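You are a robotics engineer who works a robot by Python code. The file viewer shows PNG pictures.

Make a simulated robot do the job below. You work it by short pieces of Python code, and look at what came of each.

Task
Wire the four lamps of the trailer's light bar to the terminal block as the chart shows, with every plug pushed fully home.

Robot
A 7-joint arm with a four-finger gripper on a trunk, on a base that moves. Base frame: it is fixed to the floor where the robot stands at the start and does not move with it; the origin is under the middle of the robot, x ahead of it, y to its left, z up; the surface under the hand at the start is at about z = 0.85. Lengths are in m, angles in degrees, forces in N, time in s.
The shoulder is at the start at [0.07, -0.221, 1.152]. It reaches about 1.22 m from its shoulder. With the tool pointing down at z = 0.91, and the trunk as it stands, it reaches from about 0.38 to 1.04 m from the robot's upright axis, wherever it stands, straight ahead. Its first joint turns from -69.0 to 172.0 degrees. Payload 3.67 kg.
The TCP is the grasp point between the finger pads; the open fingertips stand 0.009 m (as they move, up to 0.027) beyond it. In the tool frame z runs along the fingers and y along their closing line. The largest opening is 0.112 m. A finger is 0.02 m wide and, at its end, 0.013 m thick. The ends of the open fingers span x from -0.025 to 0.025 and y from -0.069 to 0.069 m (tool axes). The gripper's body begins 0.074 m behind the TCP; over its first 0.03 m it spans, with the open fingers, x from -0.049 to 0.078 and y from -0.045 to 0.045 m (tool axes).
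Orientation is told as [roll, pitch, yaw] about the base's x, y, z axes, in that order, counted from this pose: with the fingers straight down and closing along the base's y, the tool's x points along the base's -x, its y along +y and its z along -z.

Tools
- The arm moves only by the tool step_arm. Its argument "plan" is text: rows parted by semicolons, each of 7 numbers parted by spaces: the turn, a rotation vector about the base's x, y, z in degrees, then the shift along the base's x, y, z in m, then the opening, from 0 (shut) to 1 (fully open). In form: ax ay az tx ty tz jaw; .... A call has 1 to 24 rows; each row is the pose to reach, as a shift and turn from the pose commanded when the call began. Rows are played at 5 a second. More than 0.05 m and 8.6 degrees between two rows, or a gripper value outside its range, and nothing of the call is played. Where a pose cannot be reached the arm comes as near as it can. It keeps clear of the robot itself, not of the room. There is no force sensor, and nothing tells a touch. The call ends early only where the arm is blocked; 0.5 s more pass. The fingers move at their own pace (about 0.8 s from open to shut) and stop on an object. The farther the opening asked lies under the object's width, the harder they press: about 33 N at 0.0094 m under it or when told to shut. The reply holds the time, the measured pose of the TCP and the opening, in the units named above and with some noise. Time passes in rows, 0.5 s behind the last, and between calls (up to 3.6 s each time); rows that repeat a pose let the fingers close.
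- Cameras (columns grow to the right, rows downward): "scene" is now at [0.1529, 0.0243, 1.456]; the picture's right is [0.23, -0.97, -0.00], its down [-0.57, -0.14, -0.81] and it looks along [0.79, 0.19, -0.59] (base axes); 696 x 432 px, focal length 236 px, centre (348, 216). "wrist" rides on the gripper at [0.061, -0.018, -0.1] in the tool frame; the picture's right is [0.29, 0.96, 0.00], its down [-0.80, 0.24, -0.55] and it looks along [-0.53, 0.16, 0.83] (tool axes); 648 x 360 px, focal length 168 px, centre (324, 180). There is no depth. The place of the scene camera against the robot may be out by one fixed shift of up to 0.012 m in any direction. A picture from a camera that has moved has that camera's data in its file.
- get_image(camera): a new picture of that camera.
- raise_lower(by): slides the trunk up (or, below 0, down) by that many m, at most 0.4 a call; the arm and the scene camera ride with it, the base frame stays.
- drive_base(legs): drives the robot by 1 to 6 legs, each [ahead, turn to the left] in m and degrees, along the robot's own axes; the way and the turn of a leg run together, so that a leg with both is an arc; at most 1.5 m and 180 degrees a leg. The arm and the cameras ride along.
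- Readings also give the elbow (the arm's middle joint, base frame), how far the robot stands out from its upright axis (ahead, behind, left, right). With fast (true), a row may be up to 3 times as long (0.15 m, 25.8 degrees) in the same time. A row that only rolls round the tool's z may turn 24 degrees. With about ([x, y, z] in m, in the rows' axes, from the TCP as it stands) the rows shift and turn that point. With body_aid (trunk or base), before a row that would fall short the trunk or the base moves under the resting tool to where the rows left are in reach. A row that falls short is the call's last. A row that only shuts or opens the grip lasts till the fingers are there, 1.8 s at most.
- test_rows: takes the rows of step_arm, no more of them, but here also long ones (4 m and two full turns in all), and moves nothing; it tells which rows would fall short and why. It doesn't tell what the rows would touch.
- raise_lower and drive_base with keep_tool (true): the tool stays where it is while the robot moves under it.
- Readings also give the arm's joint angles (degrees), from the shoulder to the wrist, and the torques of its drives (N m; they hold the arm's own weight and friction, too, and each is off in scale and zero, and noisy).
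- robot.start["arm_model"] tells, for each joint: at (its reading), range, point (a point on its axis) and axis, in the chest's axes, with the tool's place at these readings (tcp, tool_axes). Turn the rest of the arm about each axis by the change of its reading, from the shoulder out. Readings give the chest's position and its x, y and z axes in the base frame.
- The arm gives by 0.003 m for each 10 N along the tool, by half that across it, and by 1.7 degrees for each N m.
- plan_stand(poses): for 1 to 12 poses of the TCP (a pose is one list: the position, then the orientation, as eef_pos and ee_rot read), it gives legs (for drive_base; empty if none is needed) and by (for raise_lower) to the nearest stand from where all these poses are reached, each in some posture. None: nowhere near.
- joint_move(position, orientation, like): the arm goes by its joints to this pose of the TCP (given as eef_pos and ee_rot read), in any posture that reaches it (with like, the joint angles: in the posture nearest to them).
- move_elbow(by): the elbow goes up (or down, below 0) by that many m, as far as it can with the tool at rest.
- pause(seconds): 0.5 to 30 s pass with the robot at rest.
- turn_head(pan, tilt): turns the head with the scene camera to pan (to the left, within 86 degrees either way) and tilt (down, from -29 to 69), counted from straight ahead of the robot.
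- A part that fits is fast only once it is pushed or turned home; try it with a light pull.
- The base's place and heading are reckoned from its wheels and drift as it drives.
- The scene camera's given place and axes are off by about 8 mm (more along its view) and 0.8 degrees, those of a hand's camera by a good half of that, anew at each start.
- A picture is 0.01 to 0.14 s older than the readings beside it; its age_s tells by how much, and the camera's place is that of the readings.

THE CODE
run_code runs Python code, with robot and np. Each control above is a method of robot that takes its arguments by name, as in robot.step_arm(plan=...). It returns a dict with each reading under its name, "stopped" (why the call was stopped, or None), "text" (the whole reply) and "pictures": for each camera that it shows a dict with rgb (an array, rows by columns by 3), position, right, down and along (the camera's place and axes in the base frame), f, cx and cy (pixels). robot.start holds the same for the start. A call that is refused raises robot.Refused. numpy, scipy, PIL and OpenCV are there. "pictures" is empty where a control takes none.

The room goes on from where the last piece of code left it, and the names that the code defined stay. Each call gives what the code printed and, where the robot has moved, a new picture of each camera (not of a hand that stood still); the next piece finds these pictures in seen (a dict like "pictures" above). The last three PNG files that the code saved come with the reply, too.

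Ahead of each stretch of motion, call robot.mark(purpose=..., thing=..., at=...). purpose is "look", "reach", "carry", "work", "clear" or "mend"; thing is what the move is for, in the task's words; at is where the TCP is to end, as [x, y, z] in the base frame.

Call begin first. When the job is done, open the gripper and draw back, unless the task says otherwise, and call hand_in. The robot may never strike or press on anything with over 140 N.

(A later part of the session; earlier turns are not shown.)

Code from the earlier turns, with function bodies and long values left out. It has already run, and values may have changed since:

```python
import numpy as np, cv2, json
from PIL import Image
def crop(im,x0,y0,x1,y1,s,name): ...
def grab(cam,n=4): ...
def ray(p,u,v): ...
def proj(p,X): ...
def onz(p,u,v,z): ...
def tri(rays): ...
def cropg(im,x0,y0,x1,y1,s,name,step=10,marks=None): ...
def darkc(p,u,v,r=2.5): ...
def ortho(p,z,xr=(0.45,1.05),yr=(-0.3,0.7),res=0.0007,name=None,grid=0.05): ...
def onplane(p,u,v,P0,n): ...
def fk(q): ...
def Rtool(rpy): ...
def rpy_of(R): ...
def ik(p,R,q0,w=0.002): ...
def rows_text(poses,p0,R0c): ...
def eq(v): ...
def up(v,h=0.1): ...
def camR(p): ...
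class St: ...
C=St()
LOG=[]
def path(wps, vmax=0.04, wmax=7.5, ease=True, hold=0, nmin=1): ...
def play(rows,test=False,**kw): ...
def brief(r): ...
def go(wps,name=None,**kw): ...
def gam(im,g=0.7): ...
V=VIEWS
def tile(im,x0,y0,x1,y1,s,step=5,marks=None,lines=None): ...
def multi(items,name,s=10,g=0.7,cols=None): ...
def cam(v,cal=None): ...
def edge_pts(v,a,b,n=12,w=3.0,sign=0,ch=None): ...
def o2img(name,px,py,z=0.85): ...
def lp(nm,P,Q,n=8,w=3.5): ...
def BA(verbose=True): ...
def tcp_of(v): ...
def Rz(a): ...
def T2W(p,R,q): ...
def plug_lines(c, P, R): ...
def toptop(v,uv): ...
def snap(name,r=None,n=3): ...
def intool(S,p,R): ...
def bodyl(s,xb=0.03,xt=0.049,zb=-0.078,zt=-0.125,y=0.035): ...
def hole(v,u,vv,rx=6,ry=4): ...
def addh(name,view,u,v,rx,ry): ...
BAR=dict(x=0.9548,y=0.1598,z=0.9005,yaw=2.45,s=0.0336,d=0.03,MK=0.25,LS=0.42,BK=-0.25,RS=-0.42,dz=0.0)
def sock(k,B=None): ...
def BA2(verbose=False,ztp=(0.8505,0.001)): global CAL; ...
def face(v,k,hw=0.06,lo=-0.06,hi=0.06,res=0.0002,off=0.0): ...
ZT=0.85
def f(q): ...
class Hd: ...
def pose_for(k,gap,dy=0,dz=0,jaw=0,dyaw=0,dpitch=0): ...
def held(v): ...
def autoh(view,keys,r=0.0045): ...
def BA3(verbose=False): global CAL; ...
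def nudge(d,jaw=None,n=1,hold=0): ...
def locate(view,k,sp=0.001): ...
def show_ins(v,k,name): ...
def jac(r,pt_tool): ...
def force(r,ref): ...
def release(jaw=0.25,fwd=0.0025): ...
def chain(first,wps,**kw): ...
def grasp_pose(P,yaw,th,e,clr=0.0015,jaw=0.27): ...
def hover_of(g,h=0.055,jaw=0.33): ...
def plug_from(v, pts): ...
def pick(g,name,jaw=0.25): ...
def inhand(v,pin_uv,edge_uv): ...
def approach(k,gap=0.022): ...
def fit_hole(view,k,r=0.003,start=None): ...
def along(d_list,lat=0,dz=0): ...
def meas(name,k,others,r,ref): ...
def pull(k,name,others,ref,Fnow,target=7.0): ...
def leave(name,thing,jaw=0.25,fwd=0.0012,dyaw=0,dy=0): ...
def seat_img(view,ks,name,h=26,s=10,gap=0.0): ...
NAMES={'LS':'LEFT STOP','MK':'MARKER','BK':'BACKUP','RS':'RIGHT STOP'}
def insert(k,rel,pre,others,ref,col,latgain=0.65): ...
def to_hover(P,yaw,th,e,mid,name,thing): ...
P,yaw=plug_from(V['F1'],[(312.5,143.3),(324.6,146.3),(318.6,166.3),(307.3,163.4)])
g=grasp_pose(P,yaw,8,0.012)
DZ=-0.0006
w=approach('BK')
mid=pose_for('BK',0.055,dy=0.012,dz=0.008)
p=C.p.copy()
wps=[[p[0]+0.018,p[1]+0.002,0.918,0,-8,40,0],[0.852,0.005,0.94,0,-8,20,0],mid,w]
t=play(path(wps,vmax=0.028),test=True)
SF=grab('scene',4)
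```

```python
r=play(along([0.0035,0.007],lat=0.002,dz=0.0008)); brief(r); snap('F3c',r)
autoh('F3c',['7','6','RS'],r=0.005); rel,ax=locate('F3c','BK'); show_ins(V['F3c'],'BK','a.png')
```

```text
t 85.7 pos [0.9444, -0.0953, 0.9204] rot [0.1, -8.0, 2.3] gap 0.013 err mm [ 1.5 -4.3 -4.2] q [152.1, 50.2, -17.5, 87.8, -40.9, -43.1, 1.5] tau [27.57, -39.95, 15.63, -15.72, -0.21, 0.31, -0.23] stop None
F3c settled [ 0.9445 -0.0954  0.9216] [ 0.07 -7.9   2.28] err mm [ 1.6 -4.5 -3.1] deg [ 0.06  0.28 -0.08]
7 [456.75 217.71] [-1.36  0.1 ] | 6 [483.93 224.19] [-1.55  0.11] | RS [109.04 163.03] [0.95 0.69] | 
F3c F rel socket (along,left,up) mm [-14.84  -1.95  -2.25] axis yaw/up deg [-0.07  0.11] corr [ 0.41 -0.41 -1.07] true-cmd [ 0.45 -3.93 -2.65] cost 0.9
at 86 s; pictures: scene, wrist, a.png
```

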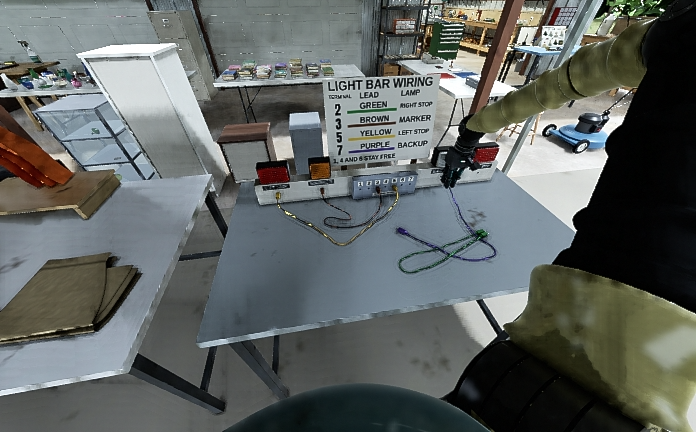

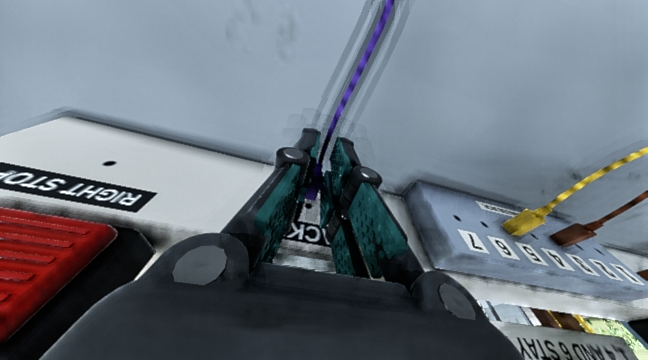

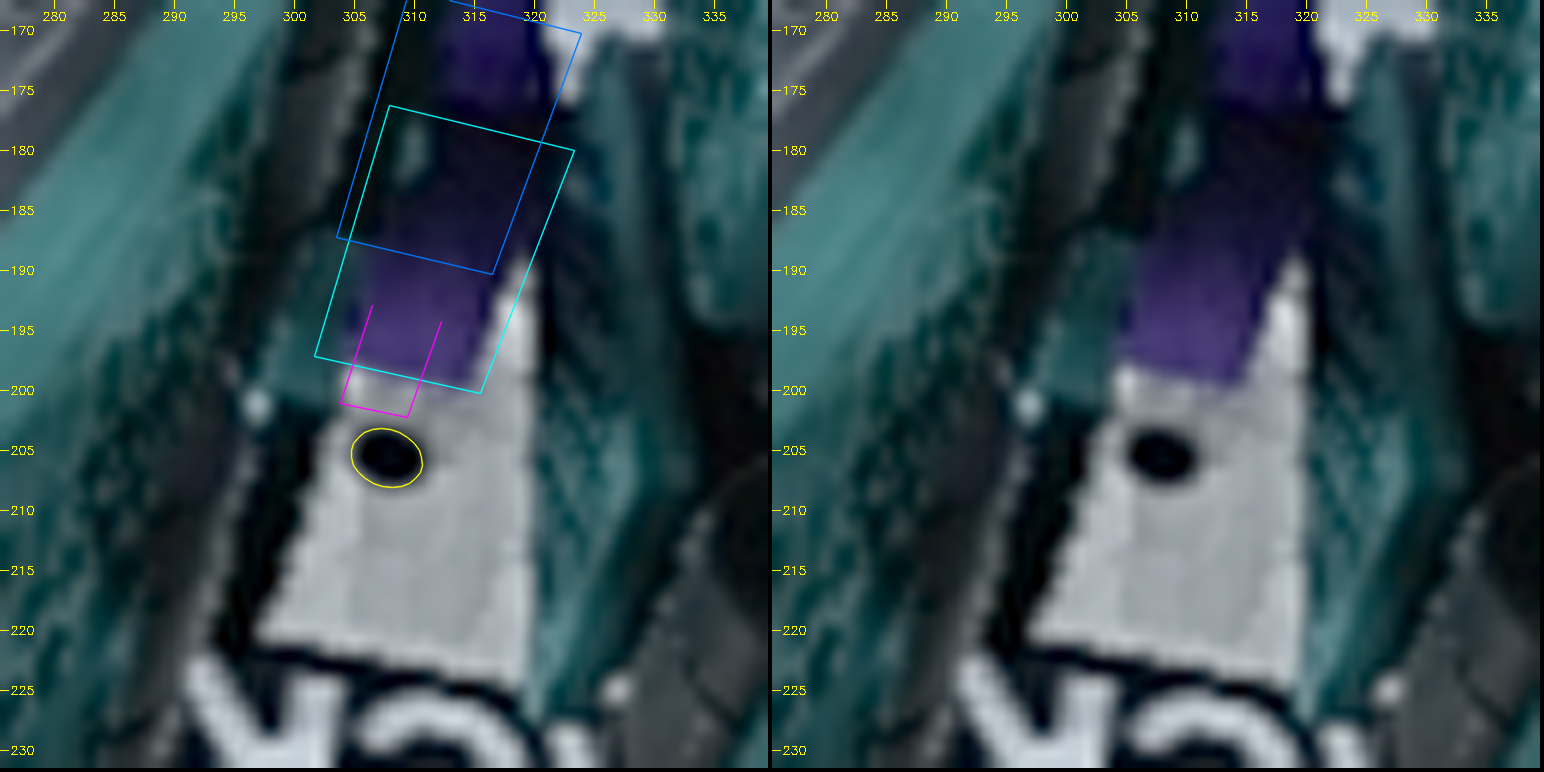

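```python
print(r['chest axes'],V['F3']['read']['chest axes'],V['E3']['read']['chest axes'])
fit_hole('F3c','BK'); rel,ax=locate('F3c','BK')
def insert(k,rel,pre,others,ref,col,latgain=0.65):
    nm=NAMES.get(k,'terminal '+k)
    robot.mark(purpose='work',thing='push the %s plug home in %s'%(col,nm),at=list(pose_for(k,0.0015)[:3]))
    d=-rel[0]-0.0065
    r=play(along([max(d-0.009,0.001),d-0.004,d],lat=-rel[1]*latgain,dz=DZ-rel[2])); brief(r)
    rel2,F=meas(pre+'a',k,others,r,ref)
    if rel2[0]<-0.0108 or F[0]>15:
        print('NOT ENTERED?'); show_ins(V[pre+'a'],k,'a.png'); return None
    r=play(along([0.005,0.010,0.0142],lat=-np.clip(F[1]*0.0002,-0.001,0.001),dz=-np.clip(F[2]*0.0002,-0.001,0.001))); brief(r)
    rel3,F=meas(pre+'b',k,others,r,ref)
    if rel3[0]<-0.0026 or F[0]<22:
        print('NOT HOME?'); show_ins(V[pre+'b'],k,'a.png'); return None
    robot.mark(purpose='work',thing='light pull on the %s plug in %s'%(col,nm),at=list(C.p-0.012*Rz(BAR['yaw'])[:,0]))
    d=(F[0]+7)/3.5/1000+0.001
    r=play(along([-d*0.6,-d])); brief(r); rel4,F=meas(pre+'c',k,others,r,ref)
    multi([(V[pre+n]['rgb'],(308,200),24) for n in 'abc'],'a.png',s=10,g=0.6); return rel4,F
REF=V['F3c']['read']
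res=insert('BK',rel,'F4',['7','6','RS'],REF,'purple',latgain=0.95)
```

```text
[[0.9384, 0.3455, -0.0003], [-0.3455, 0.9384, 0.0026], [0.0012, -0.0023, 1.0]] [[0.9384, 0.3456, 0.0001], [-0.3456, 0.9384, -0.0005], [-0.0003, 0.0005, 1.0]] [[0.9384, 0.3455, -0.0001], [-0.3455, 0.9384, 0.0002], [0.0001, -0.0001, 1.0]]
BK F3c [ 3.0810e+02  2.0534e+02  1.1967e+02 -3.1500e+00  1.1400e+00  1.7000e-01] pred [308.08 205.32]
F3c F rel socket (along,left,up) mm [-14.68  -2.28  -2.15] axis yaw/up deg [0.01 0.17] corr [-0.2  -0.56 -1.11] true-cmd [ 0.6  -4.34 -2.59] cost 7.6
t 86.7 pos [0.9472, -0.09, 0.9269] rot [0.1, -7.5, 2.5] gap 0.013 err mm [-3.7 -1.5  0.7] q [151.2, 50.0, -16.4, 86.8, -40.4, -44.3, 1.1] tau [29.92, -40.71, 18.56, -24.33, -0.47, 3.78, -0.07] stop None
F4a settled [ 0.9477 -0.0898  0.9271] [ 0.18 -7.49  2.52] err mm [-3.2 -1.3  0.9] deg [0.15 0.7  0.18]
force by hand (along,left,up) N [14.9 -3.1 -1.3] M [ 0.09  0.02 -0.06] res [-0.17  1.45 -0.17 -1.91  0.14 -0.04 -0.04]
7 [452.   211.19] [-0.34  0.75] | 6 [479.21 217.97] [-0.24  0.87] | RS [103.76 154.37] [0.61 0.99] | 
F4a F rel socket (along,left,up) mm [-11.24   3.49   2.19] axis yaw/up deg [ 0.17 -0.31] corr [ 0.24 -0.73 -0.34] true-cmd [-4.08 -1.01  0.53] cost 1.0
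NOT ENTERED?
at 87 s; pictures: scene, wrist, a.png
```

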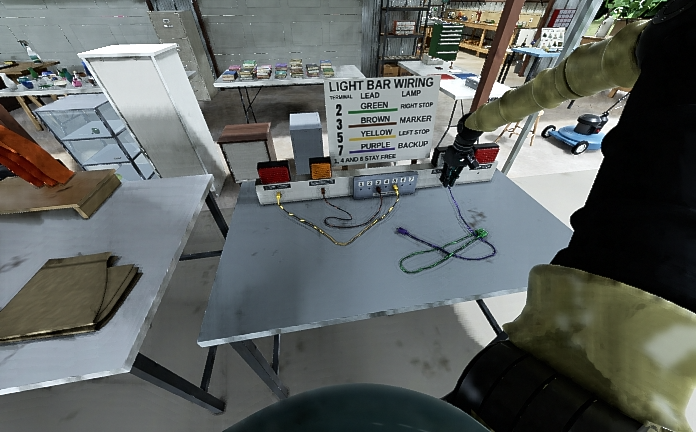

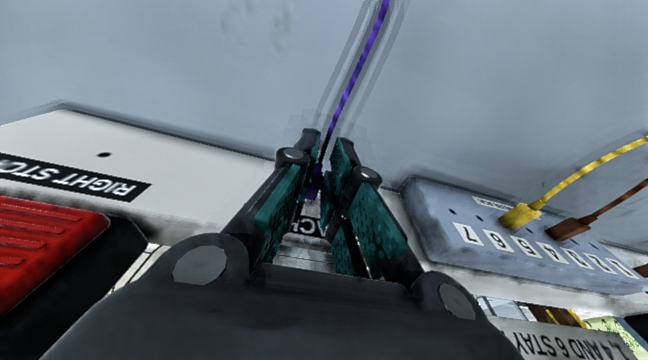

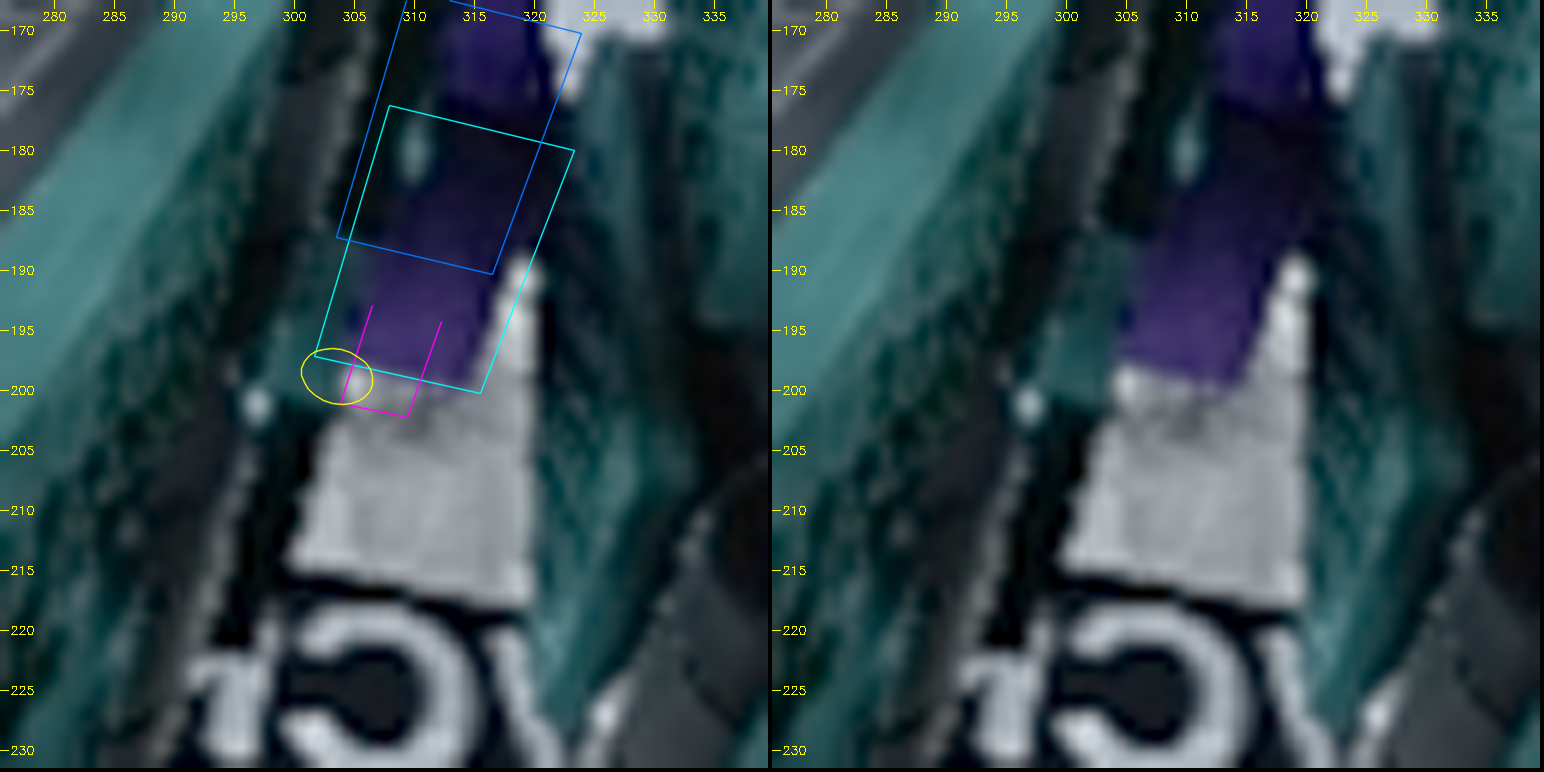

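```python
print('chest z in contact',V['F4a']['read']['chest axes'][2],V['F4a']['read']['chest position'],V['F4a']['read']['robot x, y, heading'])
for w_,o in LOG[-14:]: print(o['time'],o['chest axes'][2],o['chest position'],o['elbow'])
robot.mark(purpose='mend',thing='purple plug missed BACKUP; back off and line up',at=list(pose_for('BK',0.015)[:3]))
Rb=Rz(BAR['yaw'])
rows=[np.r_[C.p+Rb@np.array(d),C.rpy,0] for d in ([-0.006,0,0],[-0.0085,-0.0032,-0.0024])]
r=play(rows); brief(r); print(r['chest axes'][2]); snap('F5',r)
autoh('F5',['7','6','RS'],r=0.005); rel,ax=locate('F5','BK'); show_ins(V['F5'],'BK','a.png')
```

```text
chest z in contact [-0.0008, 0.0001, 1.0] [0.0671, 0.406, 1.1522] [0.0683, 0.4065, 20.1]
60.0 [0.0009, -0.0001, 1.0] [0.0682, 0.4067, 1.1505] [0.6037, 0.2459, 1.4832]
61.8 [-0.0004, 0.0001, 1.0] [0.0666, 0.4061, 1.1522] [0.5711, 0.2346, 1.5235]
66.1 [0.0002, 0.0, 1.0] [0.0665, 0.4063, 1.152] [0.3963, 0.42, 1.5972]
67.6 [0.0001, -0.0002, 1.0] [0.0664, 0.4061, 1.1518] [0.4627, 0.4087, 1.5662]
72.1 [0.0001, -0.0001, 1.0] [0.066, 0.4056, 1.1511] [0.555, 0.0255, 1.4867]
73.0 [0.0, -0.0003, 1.0] [0.0659, 0.4055, 1.1511] [0.5621, 0.0262, 1.4819]
73.9 [-0.0017, -0.0001, 1.0] [0.0654, 0.4055, 1.1505] [0.5704, 0.0262, 1.4741]
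74.6 [0.0008, -0.0001, 1.0] [0.0669, 0.4061, 1.1511] [0.5609, 0.0263, 1.4807]
76.8 [0.0001, -0.0004, 1.0] [0.0671, 0.4062, 1.152] [0.5251, 0.012, 1.5068]
78.5 [0.0003, -0.0005, 1.0] [0.0669, 0.4064, 1.1518] [0.443, -0.0937, 1.4899]
80.2 [0.0001, -0.0004, 1.0] [0.0668, 0.4064, 1.1519] [0.482, -0.0857, 1.4693]
83.9 [-0.0003, 0.0005, 1.0] [0.066, 0.4069, 1.1518] [0.5147, -0.0969, 1.4257]
85.7 [0.0012, -0.0023, 1.0] [0.0674, 0.4036, 1.1513] [0.5209, -0.0952, 1.4201]
86.7 [-0.0008, 0.0001, 1.0] [0.0671, 0.406, 1.1522] [0.5255, -0.0945, 1.4196]
t 88.2 pos [0.9415, -0.0926, 0.9241] rot [-0.2, -8.0, 2.4] gap 0.013 err mm [-1.1 -0.6  0.3] q [152.4, 49.9, -17.8, 88.1, -40.7, -42.9, 1.4] tau [26.41, -38.93, 15.47, -16.33, 0.02, 0.13, -0.36] stop None
[0.0003, -0.0006, 1.0]
F5 settled [ 0.9425 -0.0935  0.9247] [-0.11 -8.03  2.33] err mm [-0.1 -1.5  0.9] deg [-0.11  0.15 -0.05]
7 [452.84 216.76] [-0.67  0.65] | 6 [479.78 223.23] [-0.84  0.61] | RS [110.95 162.3 ] [-0.01  1.46] | 
F5 F rel socket (along,left,up) mm [-16.64  -0.11   0.09] axis yaw/up deg [-0.08  0.22] corr [ 0.26 -0.94 -0.43] true-cmd [-1.2  -1.06  0.47] cost 1.1
at 88 s; pictures: scene, wrist, a.png
```

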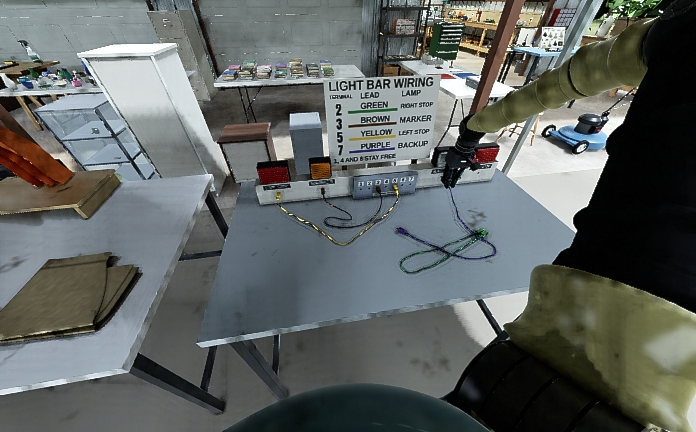

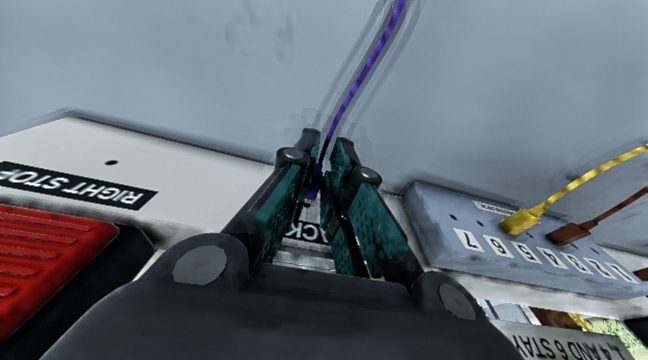

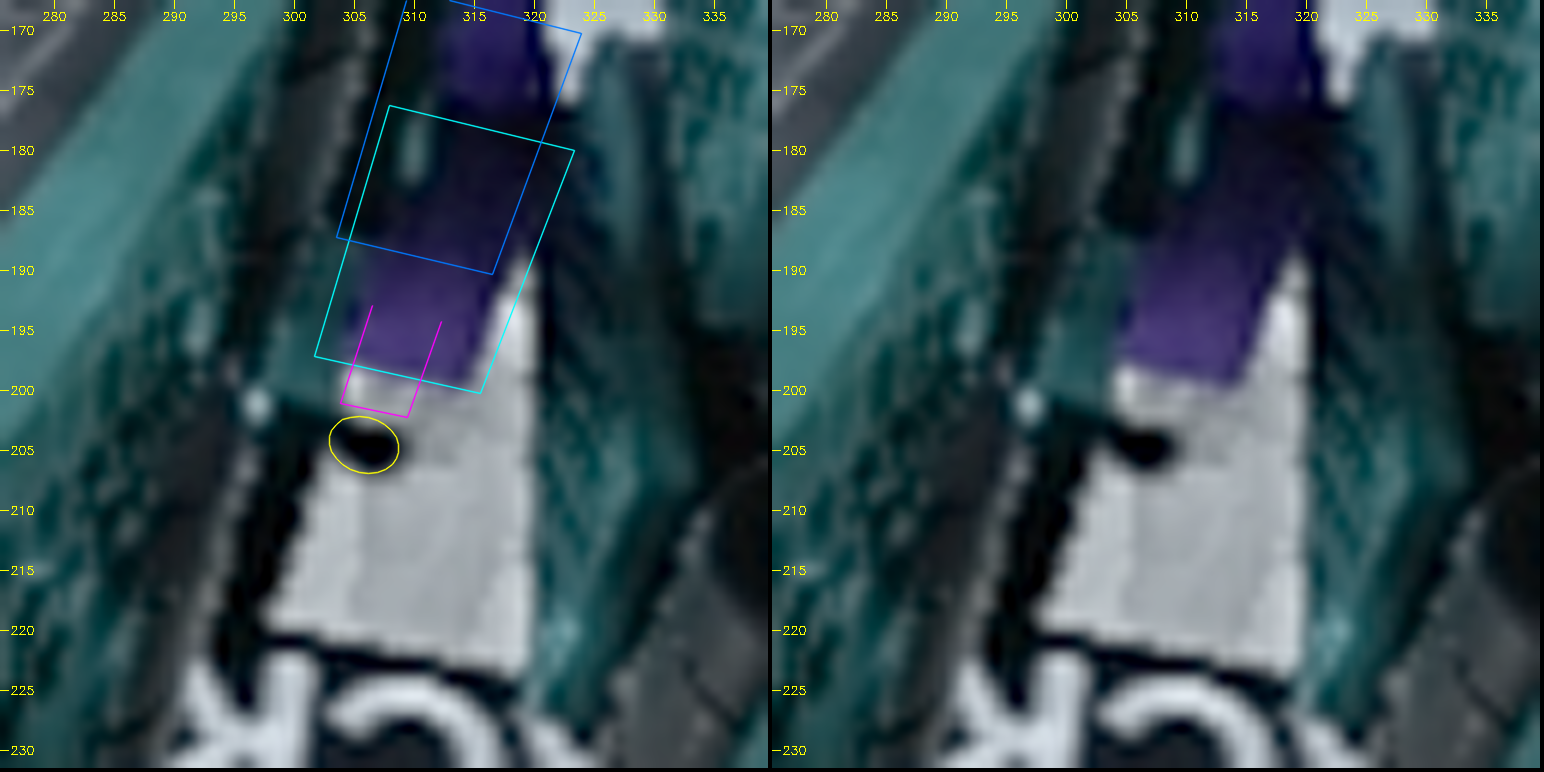

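```python
snap('F5b',V['F5']['read']); autoh('F5b',['7','6','RS'],r=0.005); rel2,ax=locate('F5b','BK')
if np.abs(rel2-rel).max()<0.0007:
    REF=V['F5']['read']
    res=insert('BK',rel2,'F6',['7','6','RS'],REF,'purple',latgain=0.6)
```

```text
F5b settled [ 0.9425 -0.0935  0.9247] [-0.11 -8.03  2.33] err mm [-0.1 -1.5  0.9] deg [-0.11  0.15 -0.05]
7 [452.84 216.76] [-0.68  0.65] | 6 [479.77 223.23] [-0.84  0.6 ] | RS [110.95 162.3 ] [-0.    1.46] | 
F5b F rel socket (along,left,up) mm [-16.65  -0.11   0.09] axis yaw/up deg [-0.08  0.22] corr [ 0.26 -0.94 -0.43] true-cmd [-1.21 -1.06  0.47] cost 1.1
t 89.2 pos [0.9513, -0.0926, 0.9238] rot [0.0, -7.8, 2.2] gap 0.013 err mm [-1.4 -1.1  0.7] q [150.8, 49.9, -16.5, 86.6, -40.2, -43.7, 1.2] tau [29.15, -39.35, 19.89, -18.1, 0.28, 1.8, -0.47] stop None
F6a settled [ 0.95   -0.0928  0.925 ] [-0.06 -7.76  2.15] err mm [-2.7 -1.3  2. ] deg [-0.07  0.41 -0.22]
force by hand (along,left,up) N [6.7 2.3 0.3] M [ 0.   -0.    0.02] res [ 0.73  1.71  0.64  0.01 -0.03 -0.01  0.  ]
7 [458.74 212.46] [-0.43  1.31] | 6 [486.45 219.27] [-0.47  1.36] | RS [104.81 155.4 ] [-1.37  1.28] | 
F6a F rel socket (along,left,up) mm [-8.96  0.43 -0.42] axis yaw/up deg [-0.17 -0.05] corr [ 0.5  -1.13  0.3 ] true-cmd [-3.57 -0.6   0.84] cost 1.1
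t 90.1 pos [0.9571, -0.0923, 0.9243] rot [-0.2, -6.7, 2.4] gap 0.013 err mm [-9.8 -0.9  1.3] q [148.9, 50.5, -14.2, 84.4, -40.5, -46.0, 1.2] tau [31.69, -43.82, 27.38, -26.61, 0.02, 8.05, -0.36] stop None
F6b settled [ 0.9573 -0.0925  0.9244] [-0.11 -6.67  2.22] err mm [-9.7 -1.1  1.4] deg [-0.17  1.5  -0.16]
force by hand (along,left,up) N [33.8  1.2 -5.2] M [-0.02  0.   -0.01] res [ 0.33  1.08  1.04  0.35 -0.07 -0.01  0.04]
7 [463.78 207.64] [-1.35 -0.17] | 6 [491.84 214.66] [-1.67 -0.25] | RS [100.17 148.3 ] [0.53 0.52] | 
F6b F rel socket (along,left,up) mm [-2.13  0.41 -0.16] axis yaw/up deg [-0.15 -1.12] corr [ 0.29 -0.16 -0.9 ] true-cmd [-10.48  -0.48   1.9 ] cost 1.2
t 91.0 pos [0.9566, -0.0934, 0.9233] rot [0.1, -8.3, 2.5] gap 0.013 err mm [ 2.3 -1.5  0.3] q [150.8, 50.5, -15.9, 86.2, -41.1, -43.6, 1.5] tau [25.44, -36.48, 12.22, -14.22, -0.32, -1.02, 0.01] stop None
F6c settled [ 0.9577 -0.0917  0.9233] [ 0.02 -8.29  2.44] err mm [3.4 0.2 0.2] deg [ 0.03 -0.11  0.07]
force by hand (along,left,up) N [-4.6 -2.8 -0.9] M [ 0.01 -0.02 -0.14] res [ 0.87  0.4   0.26  1.32 -0.05  0.03  0.12]
7 [463.92 208.69] [-1.27  1.01] | 6 [492.07 215.85] [-1.47  0.99] | RS [ 99.77 148.1 ] [3.56 2.4 ] | 
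F6c F rel socket (along,left,up) mm [-2.26  0.31 -0.34] axis yaw/up deg [0.02 0.48] corr [-0.09 -1.3  -1.83] true-cmd [ 1.35 -0.23  0.61] cost 2.9
at 91 s; pictures: scene, wrist, a.png
```

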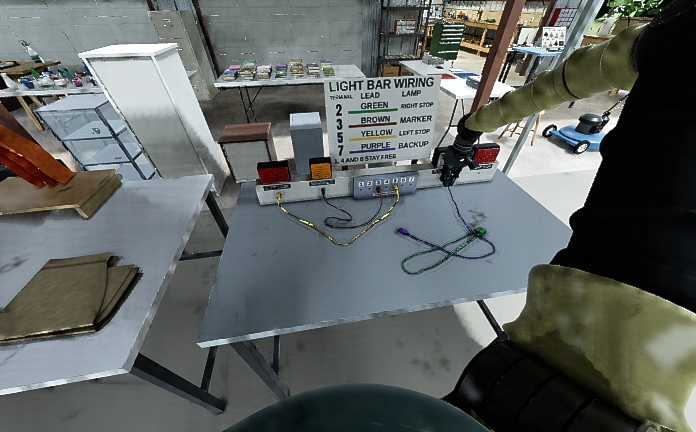

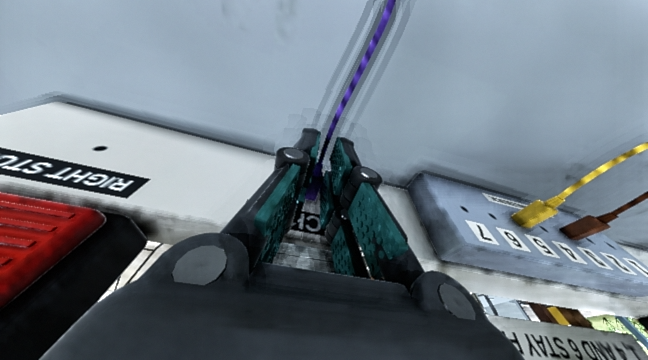

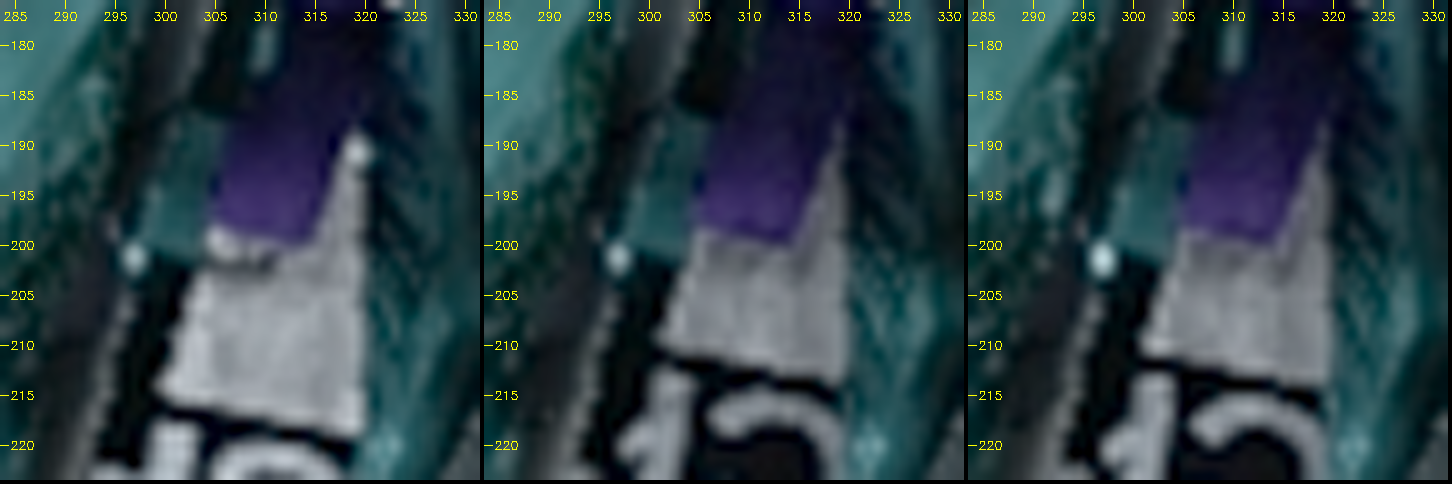

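```python
r=leave('F7','purple plug in BACKUP',fwd=0.001,dyaw=-3); snap('F7',r)
g=grasp_pose([0.692,-0.122,0],-66,6,0.011); h=hover_of(g,0.075)
wps=[[0.80,-0.10,0.985,0,-7,-35,0.33],h]
t=play(path(wps+[g]),test=True); print(t)
if 'every row' in t:
    robot.mark(purpose='reach',thing='green lead, first plug',at=list(g[:3]))
    r=go(wps,'G1'); print(r['chest axes'][2])
    Image.fromarray(tile(gam(V['G1']['rgb'],0.75),255,70,385,200,9,step=10)).save('a.png')
    ortho(cam(V['G1']),0.858,xr=(0.60,0.78),yr=(-0.19,-0.0),res=0.0002,grid=0.02,name='b.png')
```

```text
t 93.1 pos [0.9281, -0.0946, 0.9651] rot [0.0, -8.2, -0.4] gap 0.0301 err mm [ 0.8 -1.6  0.1] q [157.5, 47.4, -21.1, 90.8, -39.8, -44.2, 4.2] tau [26.2, -39.83, 15.44, -16.36, -0.24, 0.32, -0.16] stop None
F7 settled [ 0.9284 -0.0937  0.9646] [ 0.02 -8.11 -0.44] err mm [ 1.1 -0.7 -0.4] deg [0.02 0.06 0.2 ]
every row is in reach
10 rows
t 96.3 pos [0.679, -0.0978, 0.9559] rot [0.2, -6.0, -66.0] gap 0.037 err mm [-2.5  0.7  0.1] q [163.1, 25.6, -48.3, 121.8, -16.2, -23.7, 47.5] tau [18.19, -28.68, 3.52, -13.33, -0.18, 0.13, -0.28] stop None
G1 settled [ 0.6799 -0.0986  0.9545] [  0.15  -5.99 -66.01] err mm [-1.6 -0.2 -1.3] deg [ 0.07 -0.13  0.01]
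[0.0001, -0.0003, 1.0]
at 96 s; pictures: scene, wrist, a.png, b.png
```

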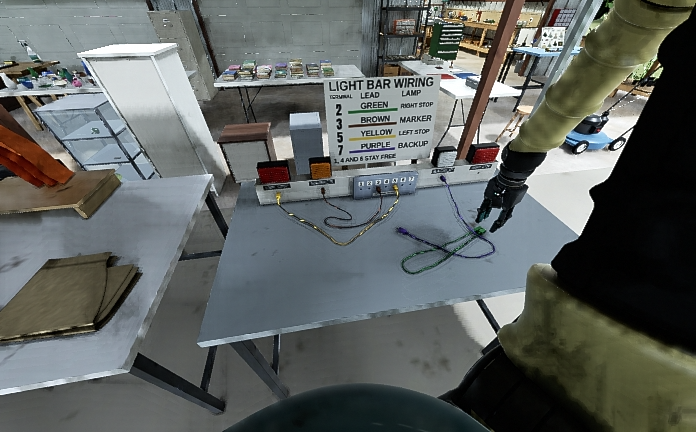

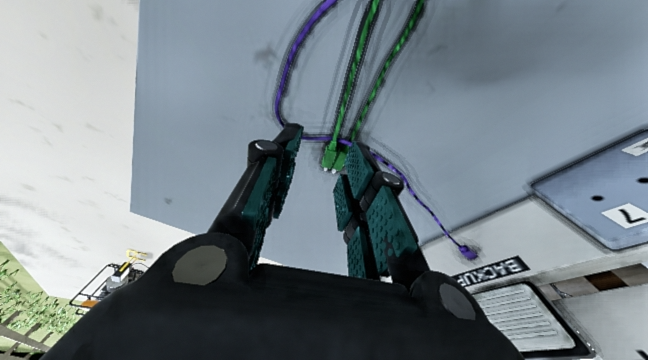

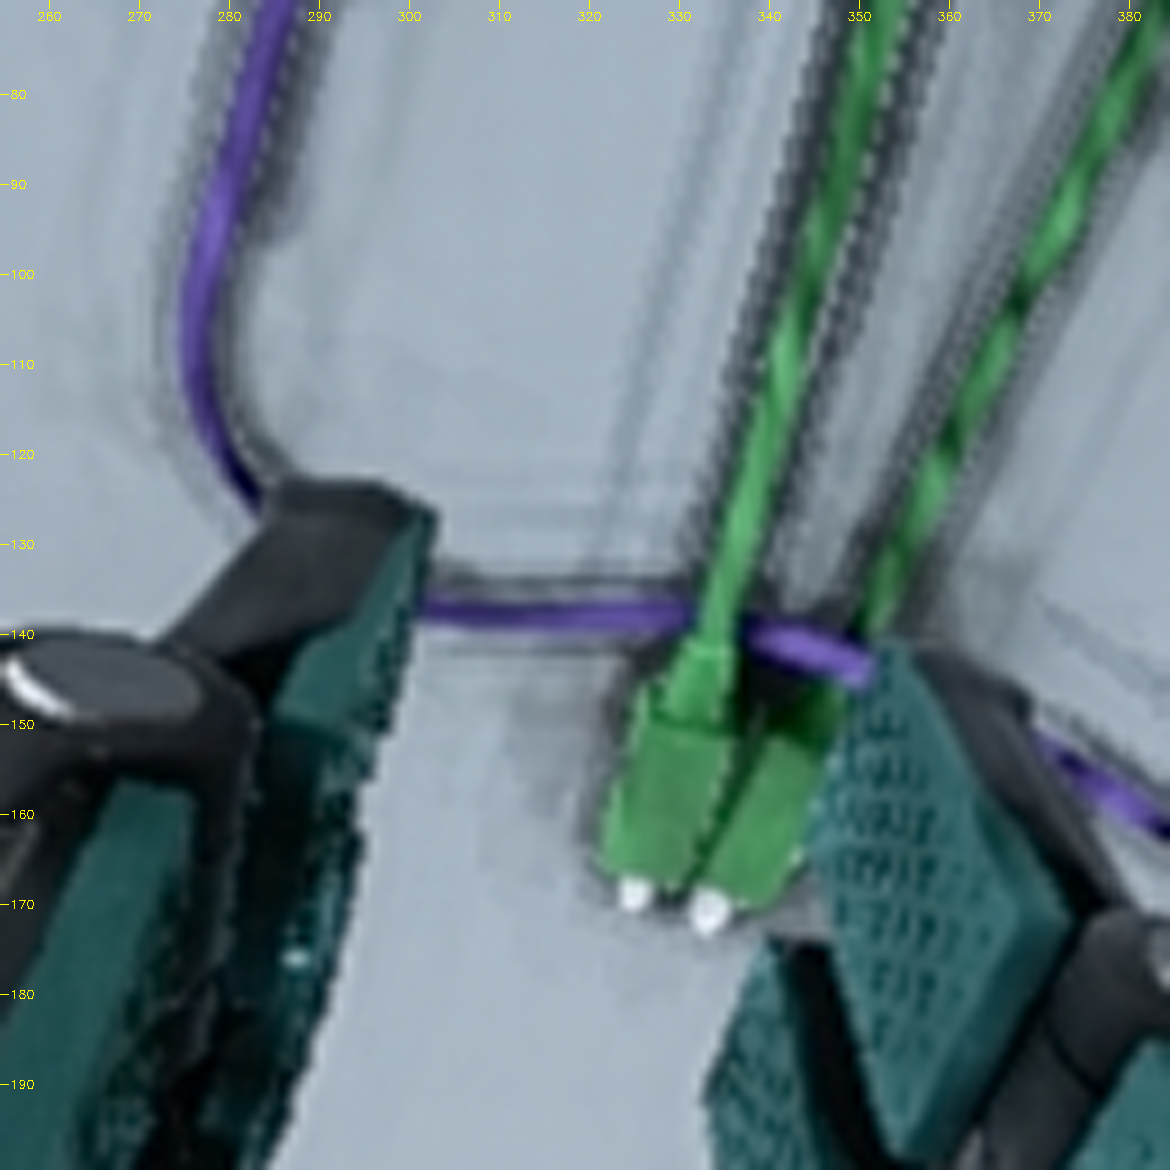

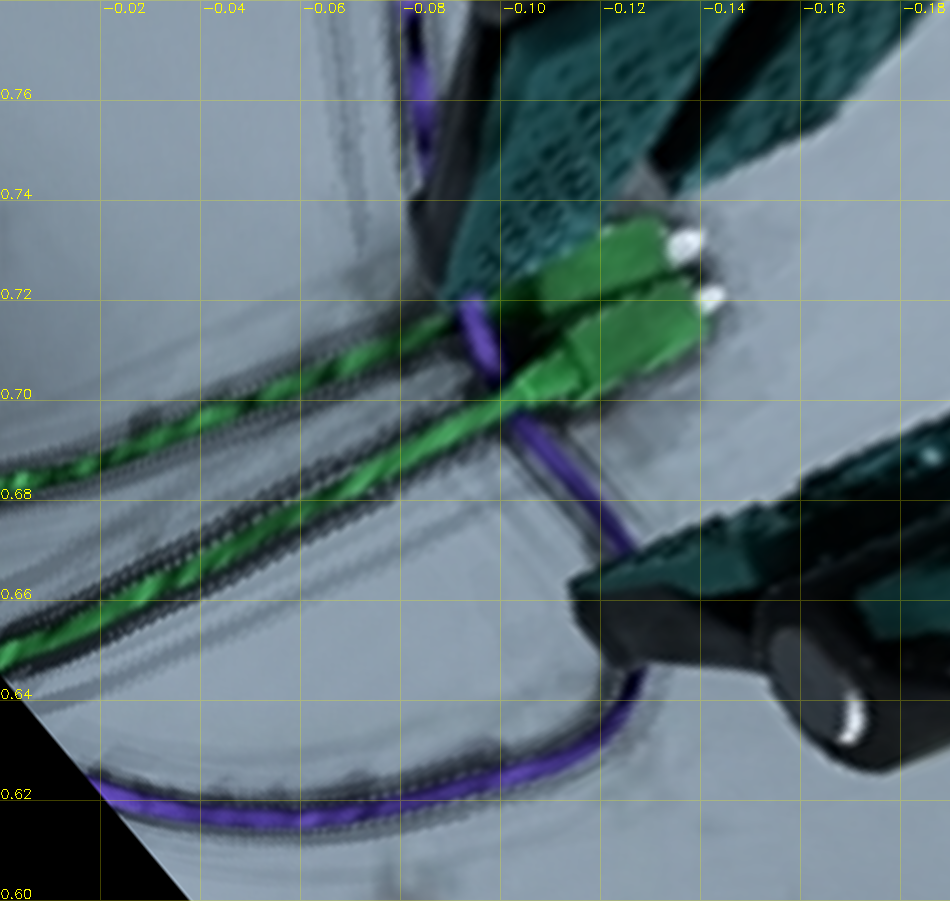

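```python
gp=np.array([0.6742,-0.0514,0.8782,0,0,-63,0.107])
robot.mark(purpose='mend',thing='part the two green plugs: pinch the upper strand',at=list(gp[:3]))
a1=gp.copy(); a1[2]=0.905
r=go([a1,gp],'G2',vmax=0.022)
Image.fromarray(tile(gam(V['G2']['rgb'],0.6),265,90,385,240,7,step=10)).save('a.png')
```

```text
6 rows
t 98.7 pos [0.6728, -0.0532, 0.8787] rot [-0.1, 0.2, -63.2] gap 0.0118 err mm [-1.4 -1.8  0.5] q [157.8, 31.9, -43.1, 122.9, -16.5, -20.2, 47.6] tau [21.21, -29.72, 4.13, -9.49, -0.1, 0.02, -0.26] stop None
G2 settled [ 0.6728 -0.0529  0.8778] [ -0.13   0.15 -63.3 ] err mm [-1.4 -1.5 -0.4] deg [ 0.07  0.19 -0.3 ]
at 99 s; pictures: scene, wrist, a.png
```

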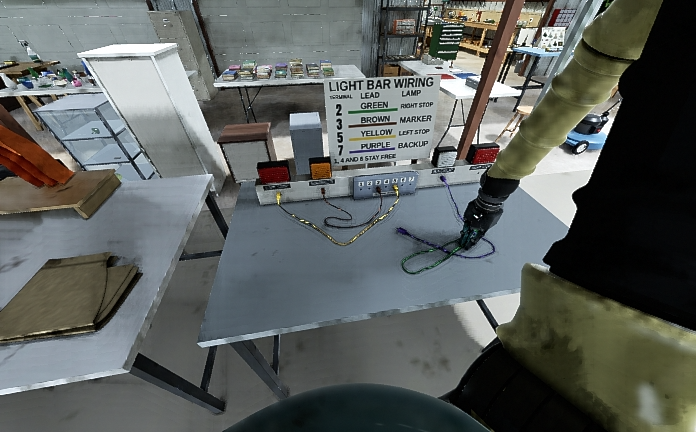

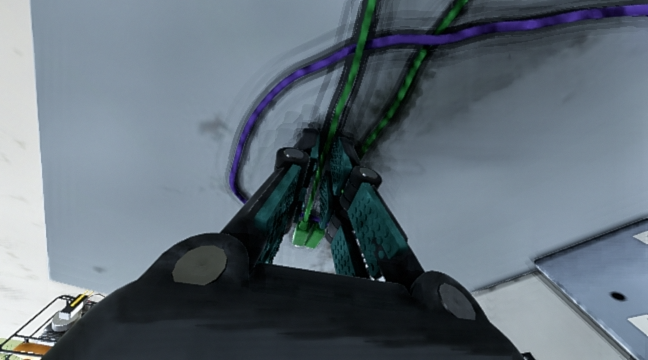

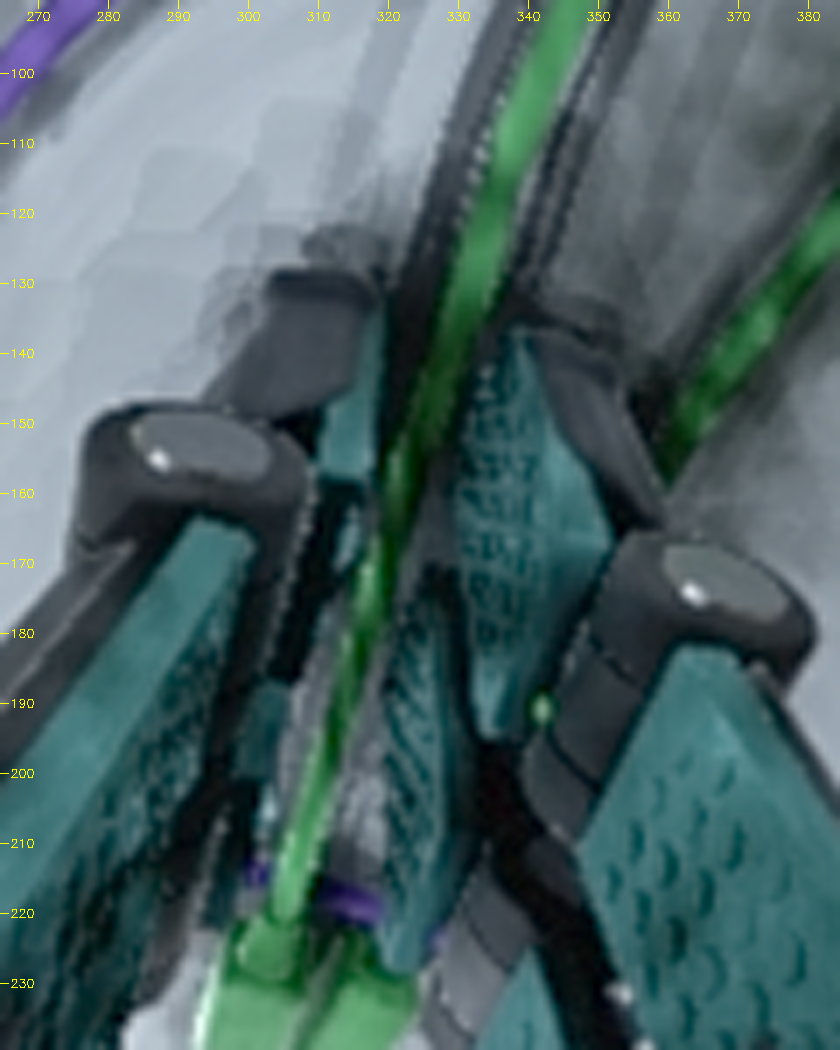

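```python
robot.mark(purpose='mend',thing='lift the upper green plug off the purple lead to a free spot',at=[0.572,-0.06,0.879])
c0=np.r_[C.p,C.rpy,0.0]
rows=chain([c0],[[0.668,-0.052,0.925,0,0,-65,0],[0.625,-0.066,0.955,0,0,-78,0],[0.574,-0.075,0.95,0,0,-90,0]],vmax=0.028)
t=play(rows+[np.array([0.574,-0.05,0.879,0,0,-90,0])],test=True); print(t)
r=play(rows); brief(r); snap('G3',r)
SG=grab('scene',3); cropg(gam(SG['rgb']),385,195,535,305,8,'b.png')
Image.fromarray(tile(gam(V['G3']['rgb'],0.6),265,110,385,260,7,step=10)).save('a.png')
```

```text
every row is in reach
t 101.4 pos [0.5746, -0.0772, 0.9492] rot [0.0, 0.2, -90.1] gap 0.003 err mm [ 0.6 -2.2 -0.8] q [167.2, 22.7, -56.6, 132.2, -3.1, -22.0, 53.6] tau [13.66, -27.5, 2.41, -10.95, -0.28, -0.19, -0.32] stop None
G3 settled [ 0.5738 -0.0762  0.9498] [-8.000e-02  1.200e-01 -8.992e+01] err mm [-0.2 -1.2 -0.2] deg [0.12 0.08 0.08]
at 102 s; pictures: scene, wrist, b.png, a.png
```

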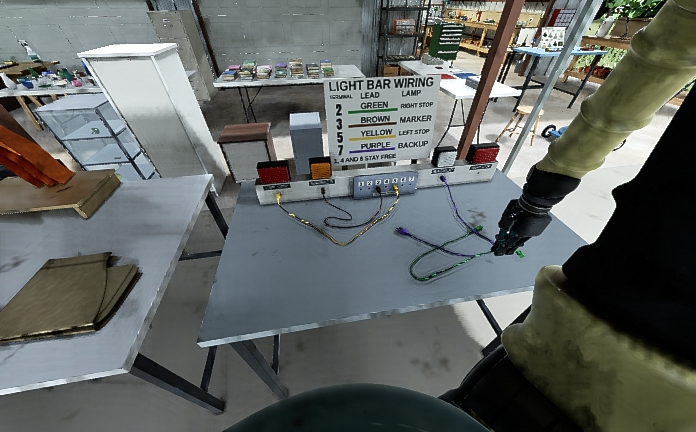

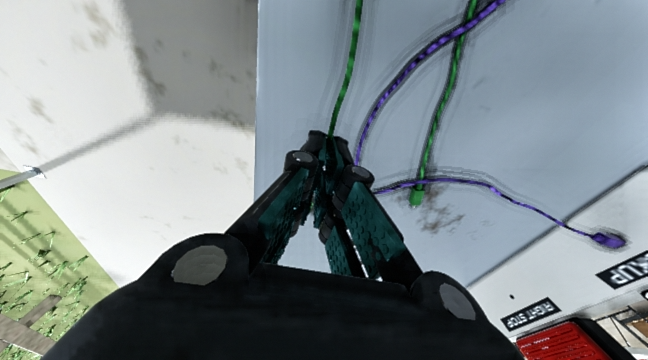

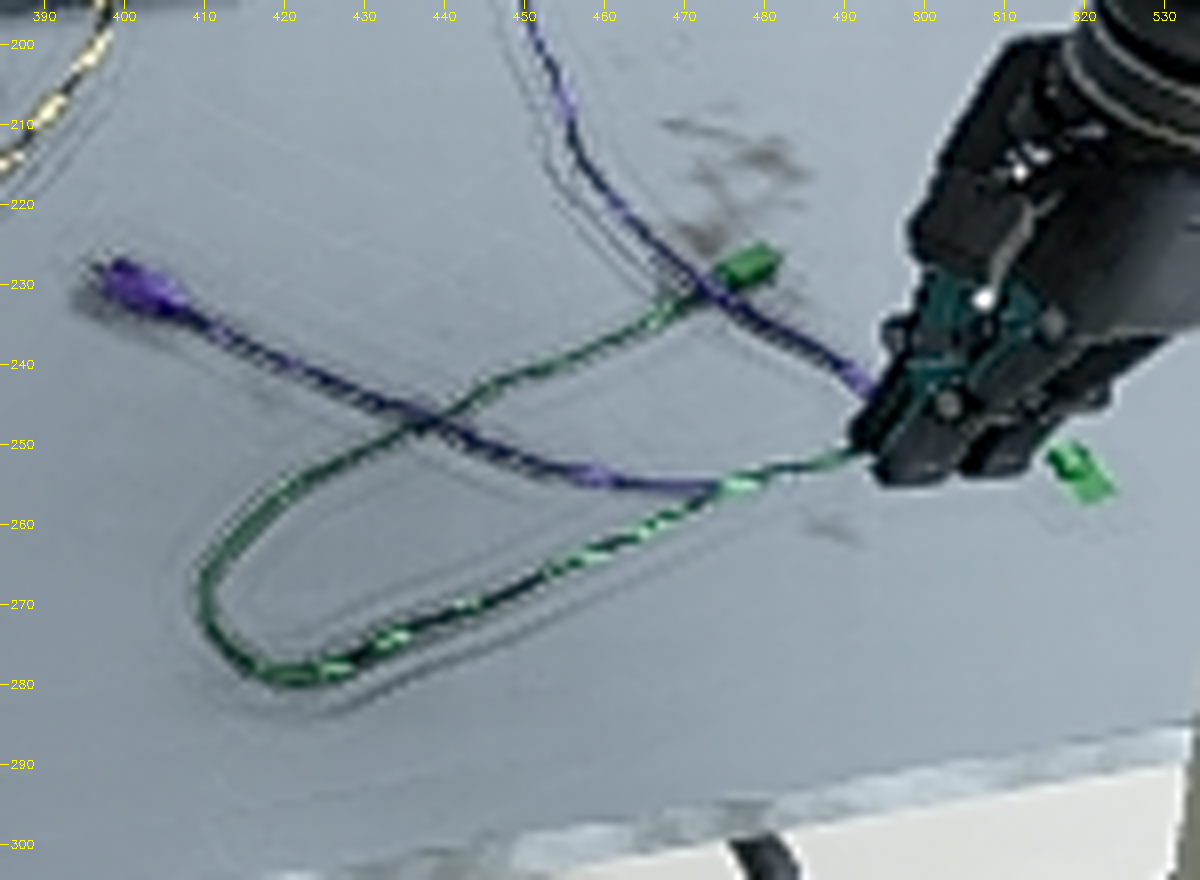

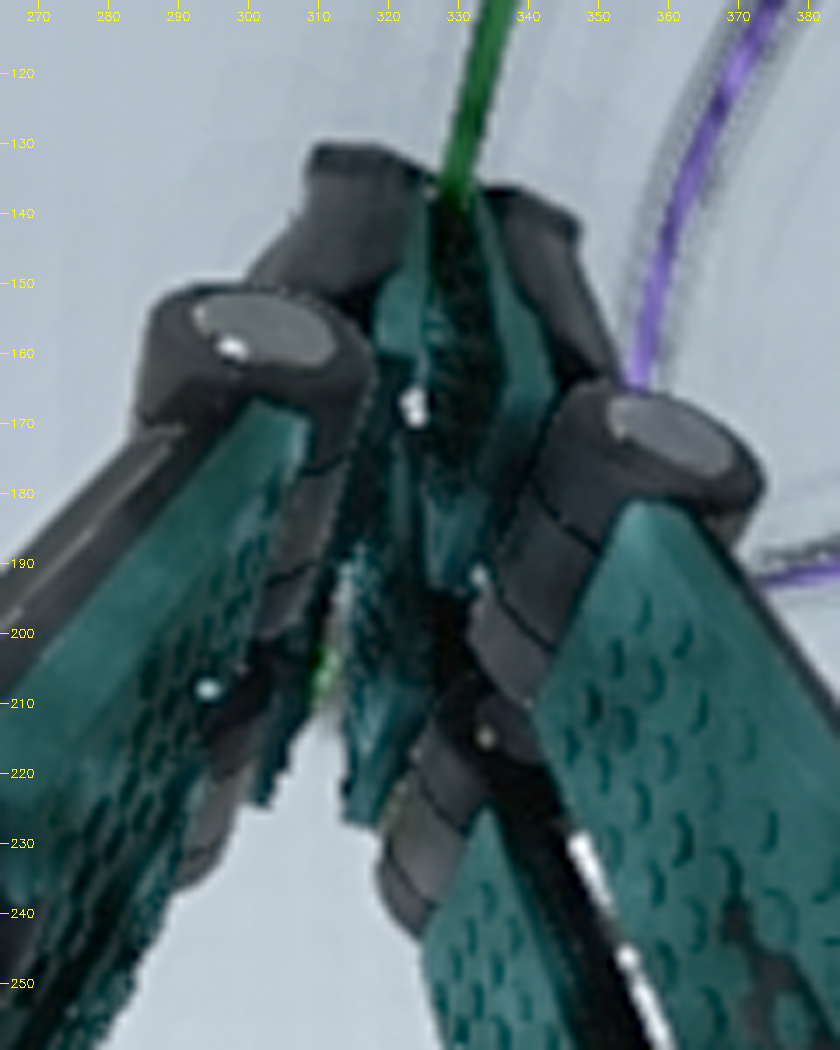

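```python
rows=path([[0.574,-0.068,0.905,0,0,-90,0],[0.574,-0.062,0.881,0,0,-90,0]],vmax=0.025)
o=rows[-1].copy(); o[6]=0.27
r=play(rows+[o]); brief(r)
g=grasp_pose([0.572,-0.140,0],-90,5,0.0105); h=hover_of(g,0.042,jaw=0.33)
robot.mark(purpose='reach',thing='green lead, first plug',at=list(g[:3]))
r=go([[0.574,-0.075,0.908,0,-2,-90,0.3],h],'G4',vmax=0.028)
v=V['G4']; P=np.array([0.572,-0.140,ZT+0.0065])
multi([(v['rgb'],proj(cam(v),P),30,None,plug_lines(cam(v),P,Rz(-90))),(v['rgb'],proj(cam(v),P),30)],'a.png',s=12,g=0.7)
```

```text
t 104.4 pos [0.5736, -0.0633, 0.8809] rot [-0.1, 0.1, -90.0] gap 0.03 err mm [-0.4 -1.3 -0.1] q [160.8, 28.8, -53.2, 133.0, -2.1, -13.1, 53.8] tau [16.74, -29.36, 2.4, -6.56, 0.01, -0.2, -0.28] stop None
4 rows
t 106.2 pos [0.5703, -0.1164, 0.9219] rot [-0.2, -4.7, -90.0] gap 0.0368 err mm [-1.7 -1.1 -0.5] q [163.0, 25.1, -58.4, 130.8, -5.7, -16.3, 54.0] tau [15.28, -29.03, 0.87, -10.19, 0.01, -0.04, -0.24] stop None
G4 settled [ 0.5699 -0.1158  0.9224] [ -0.14  -4.7  -89.98] err mm [-2.1 -0.5  0. ] deg [0.3  0.13 0.01]
at 106 s; pictures: scene, wrist, a.png
```

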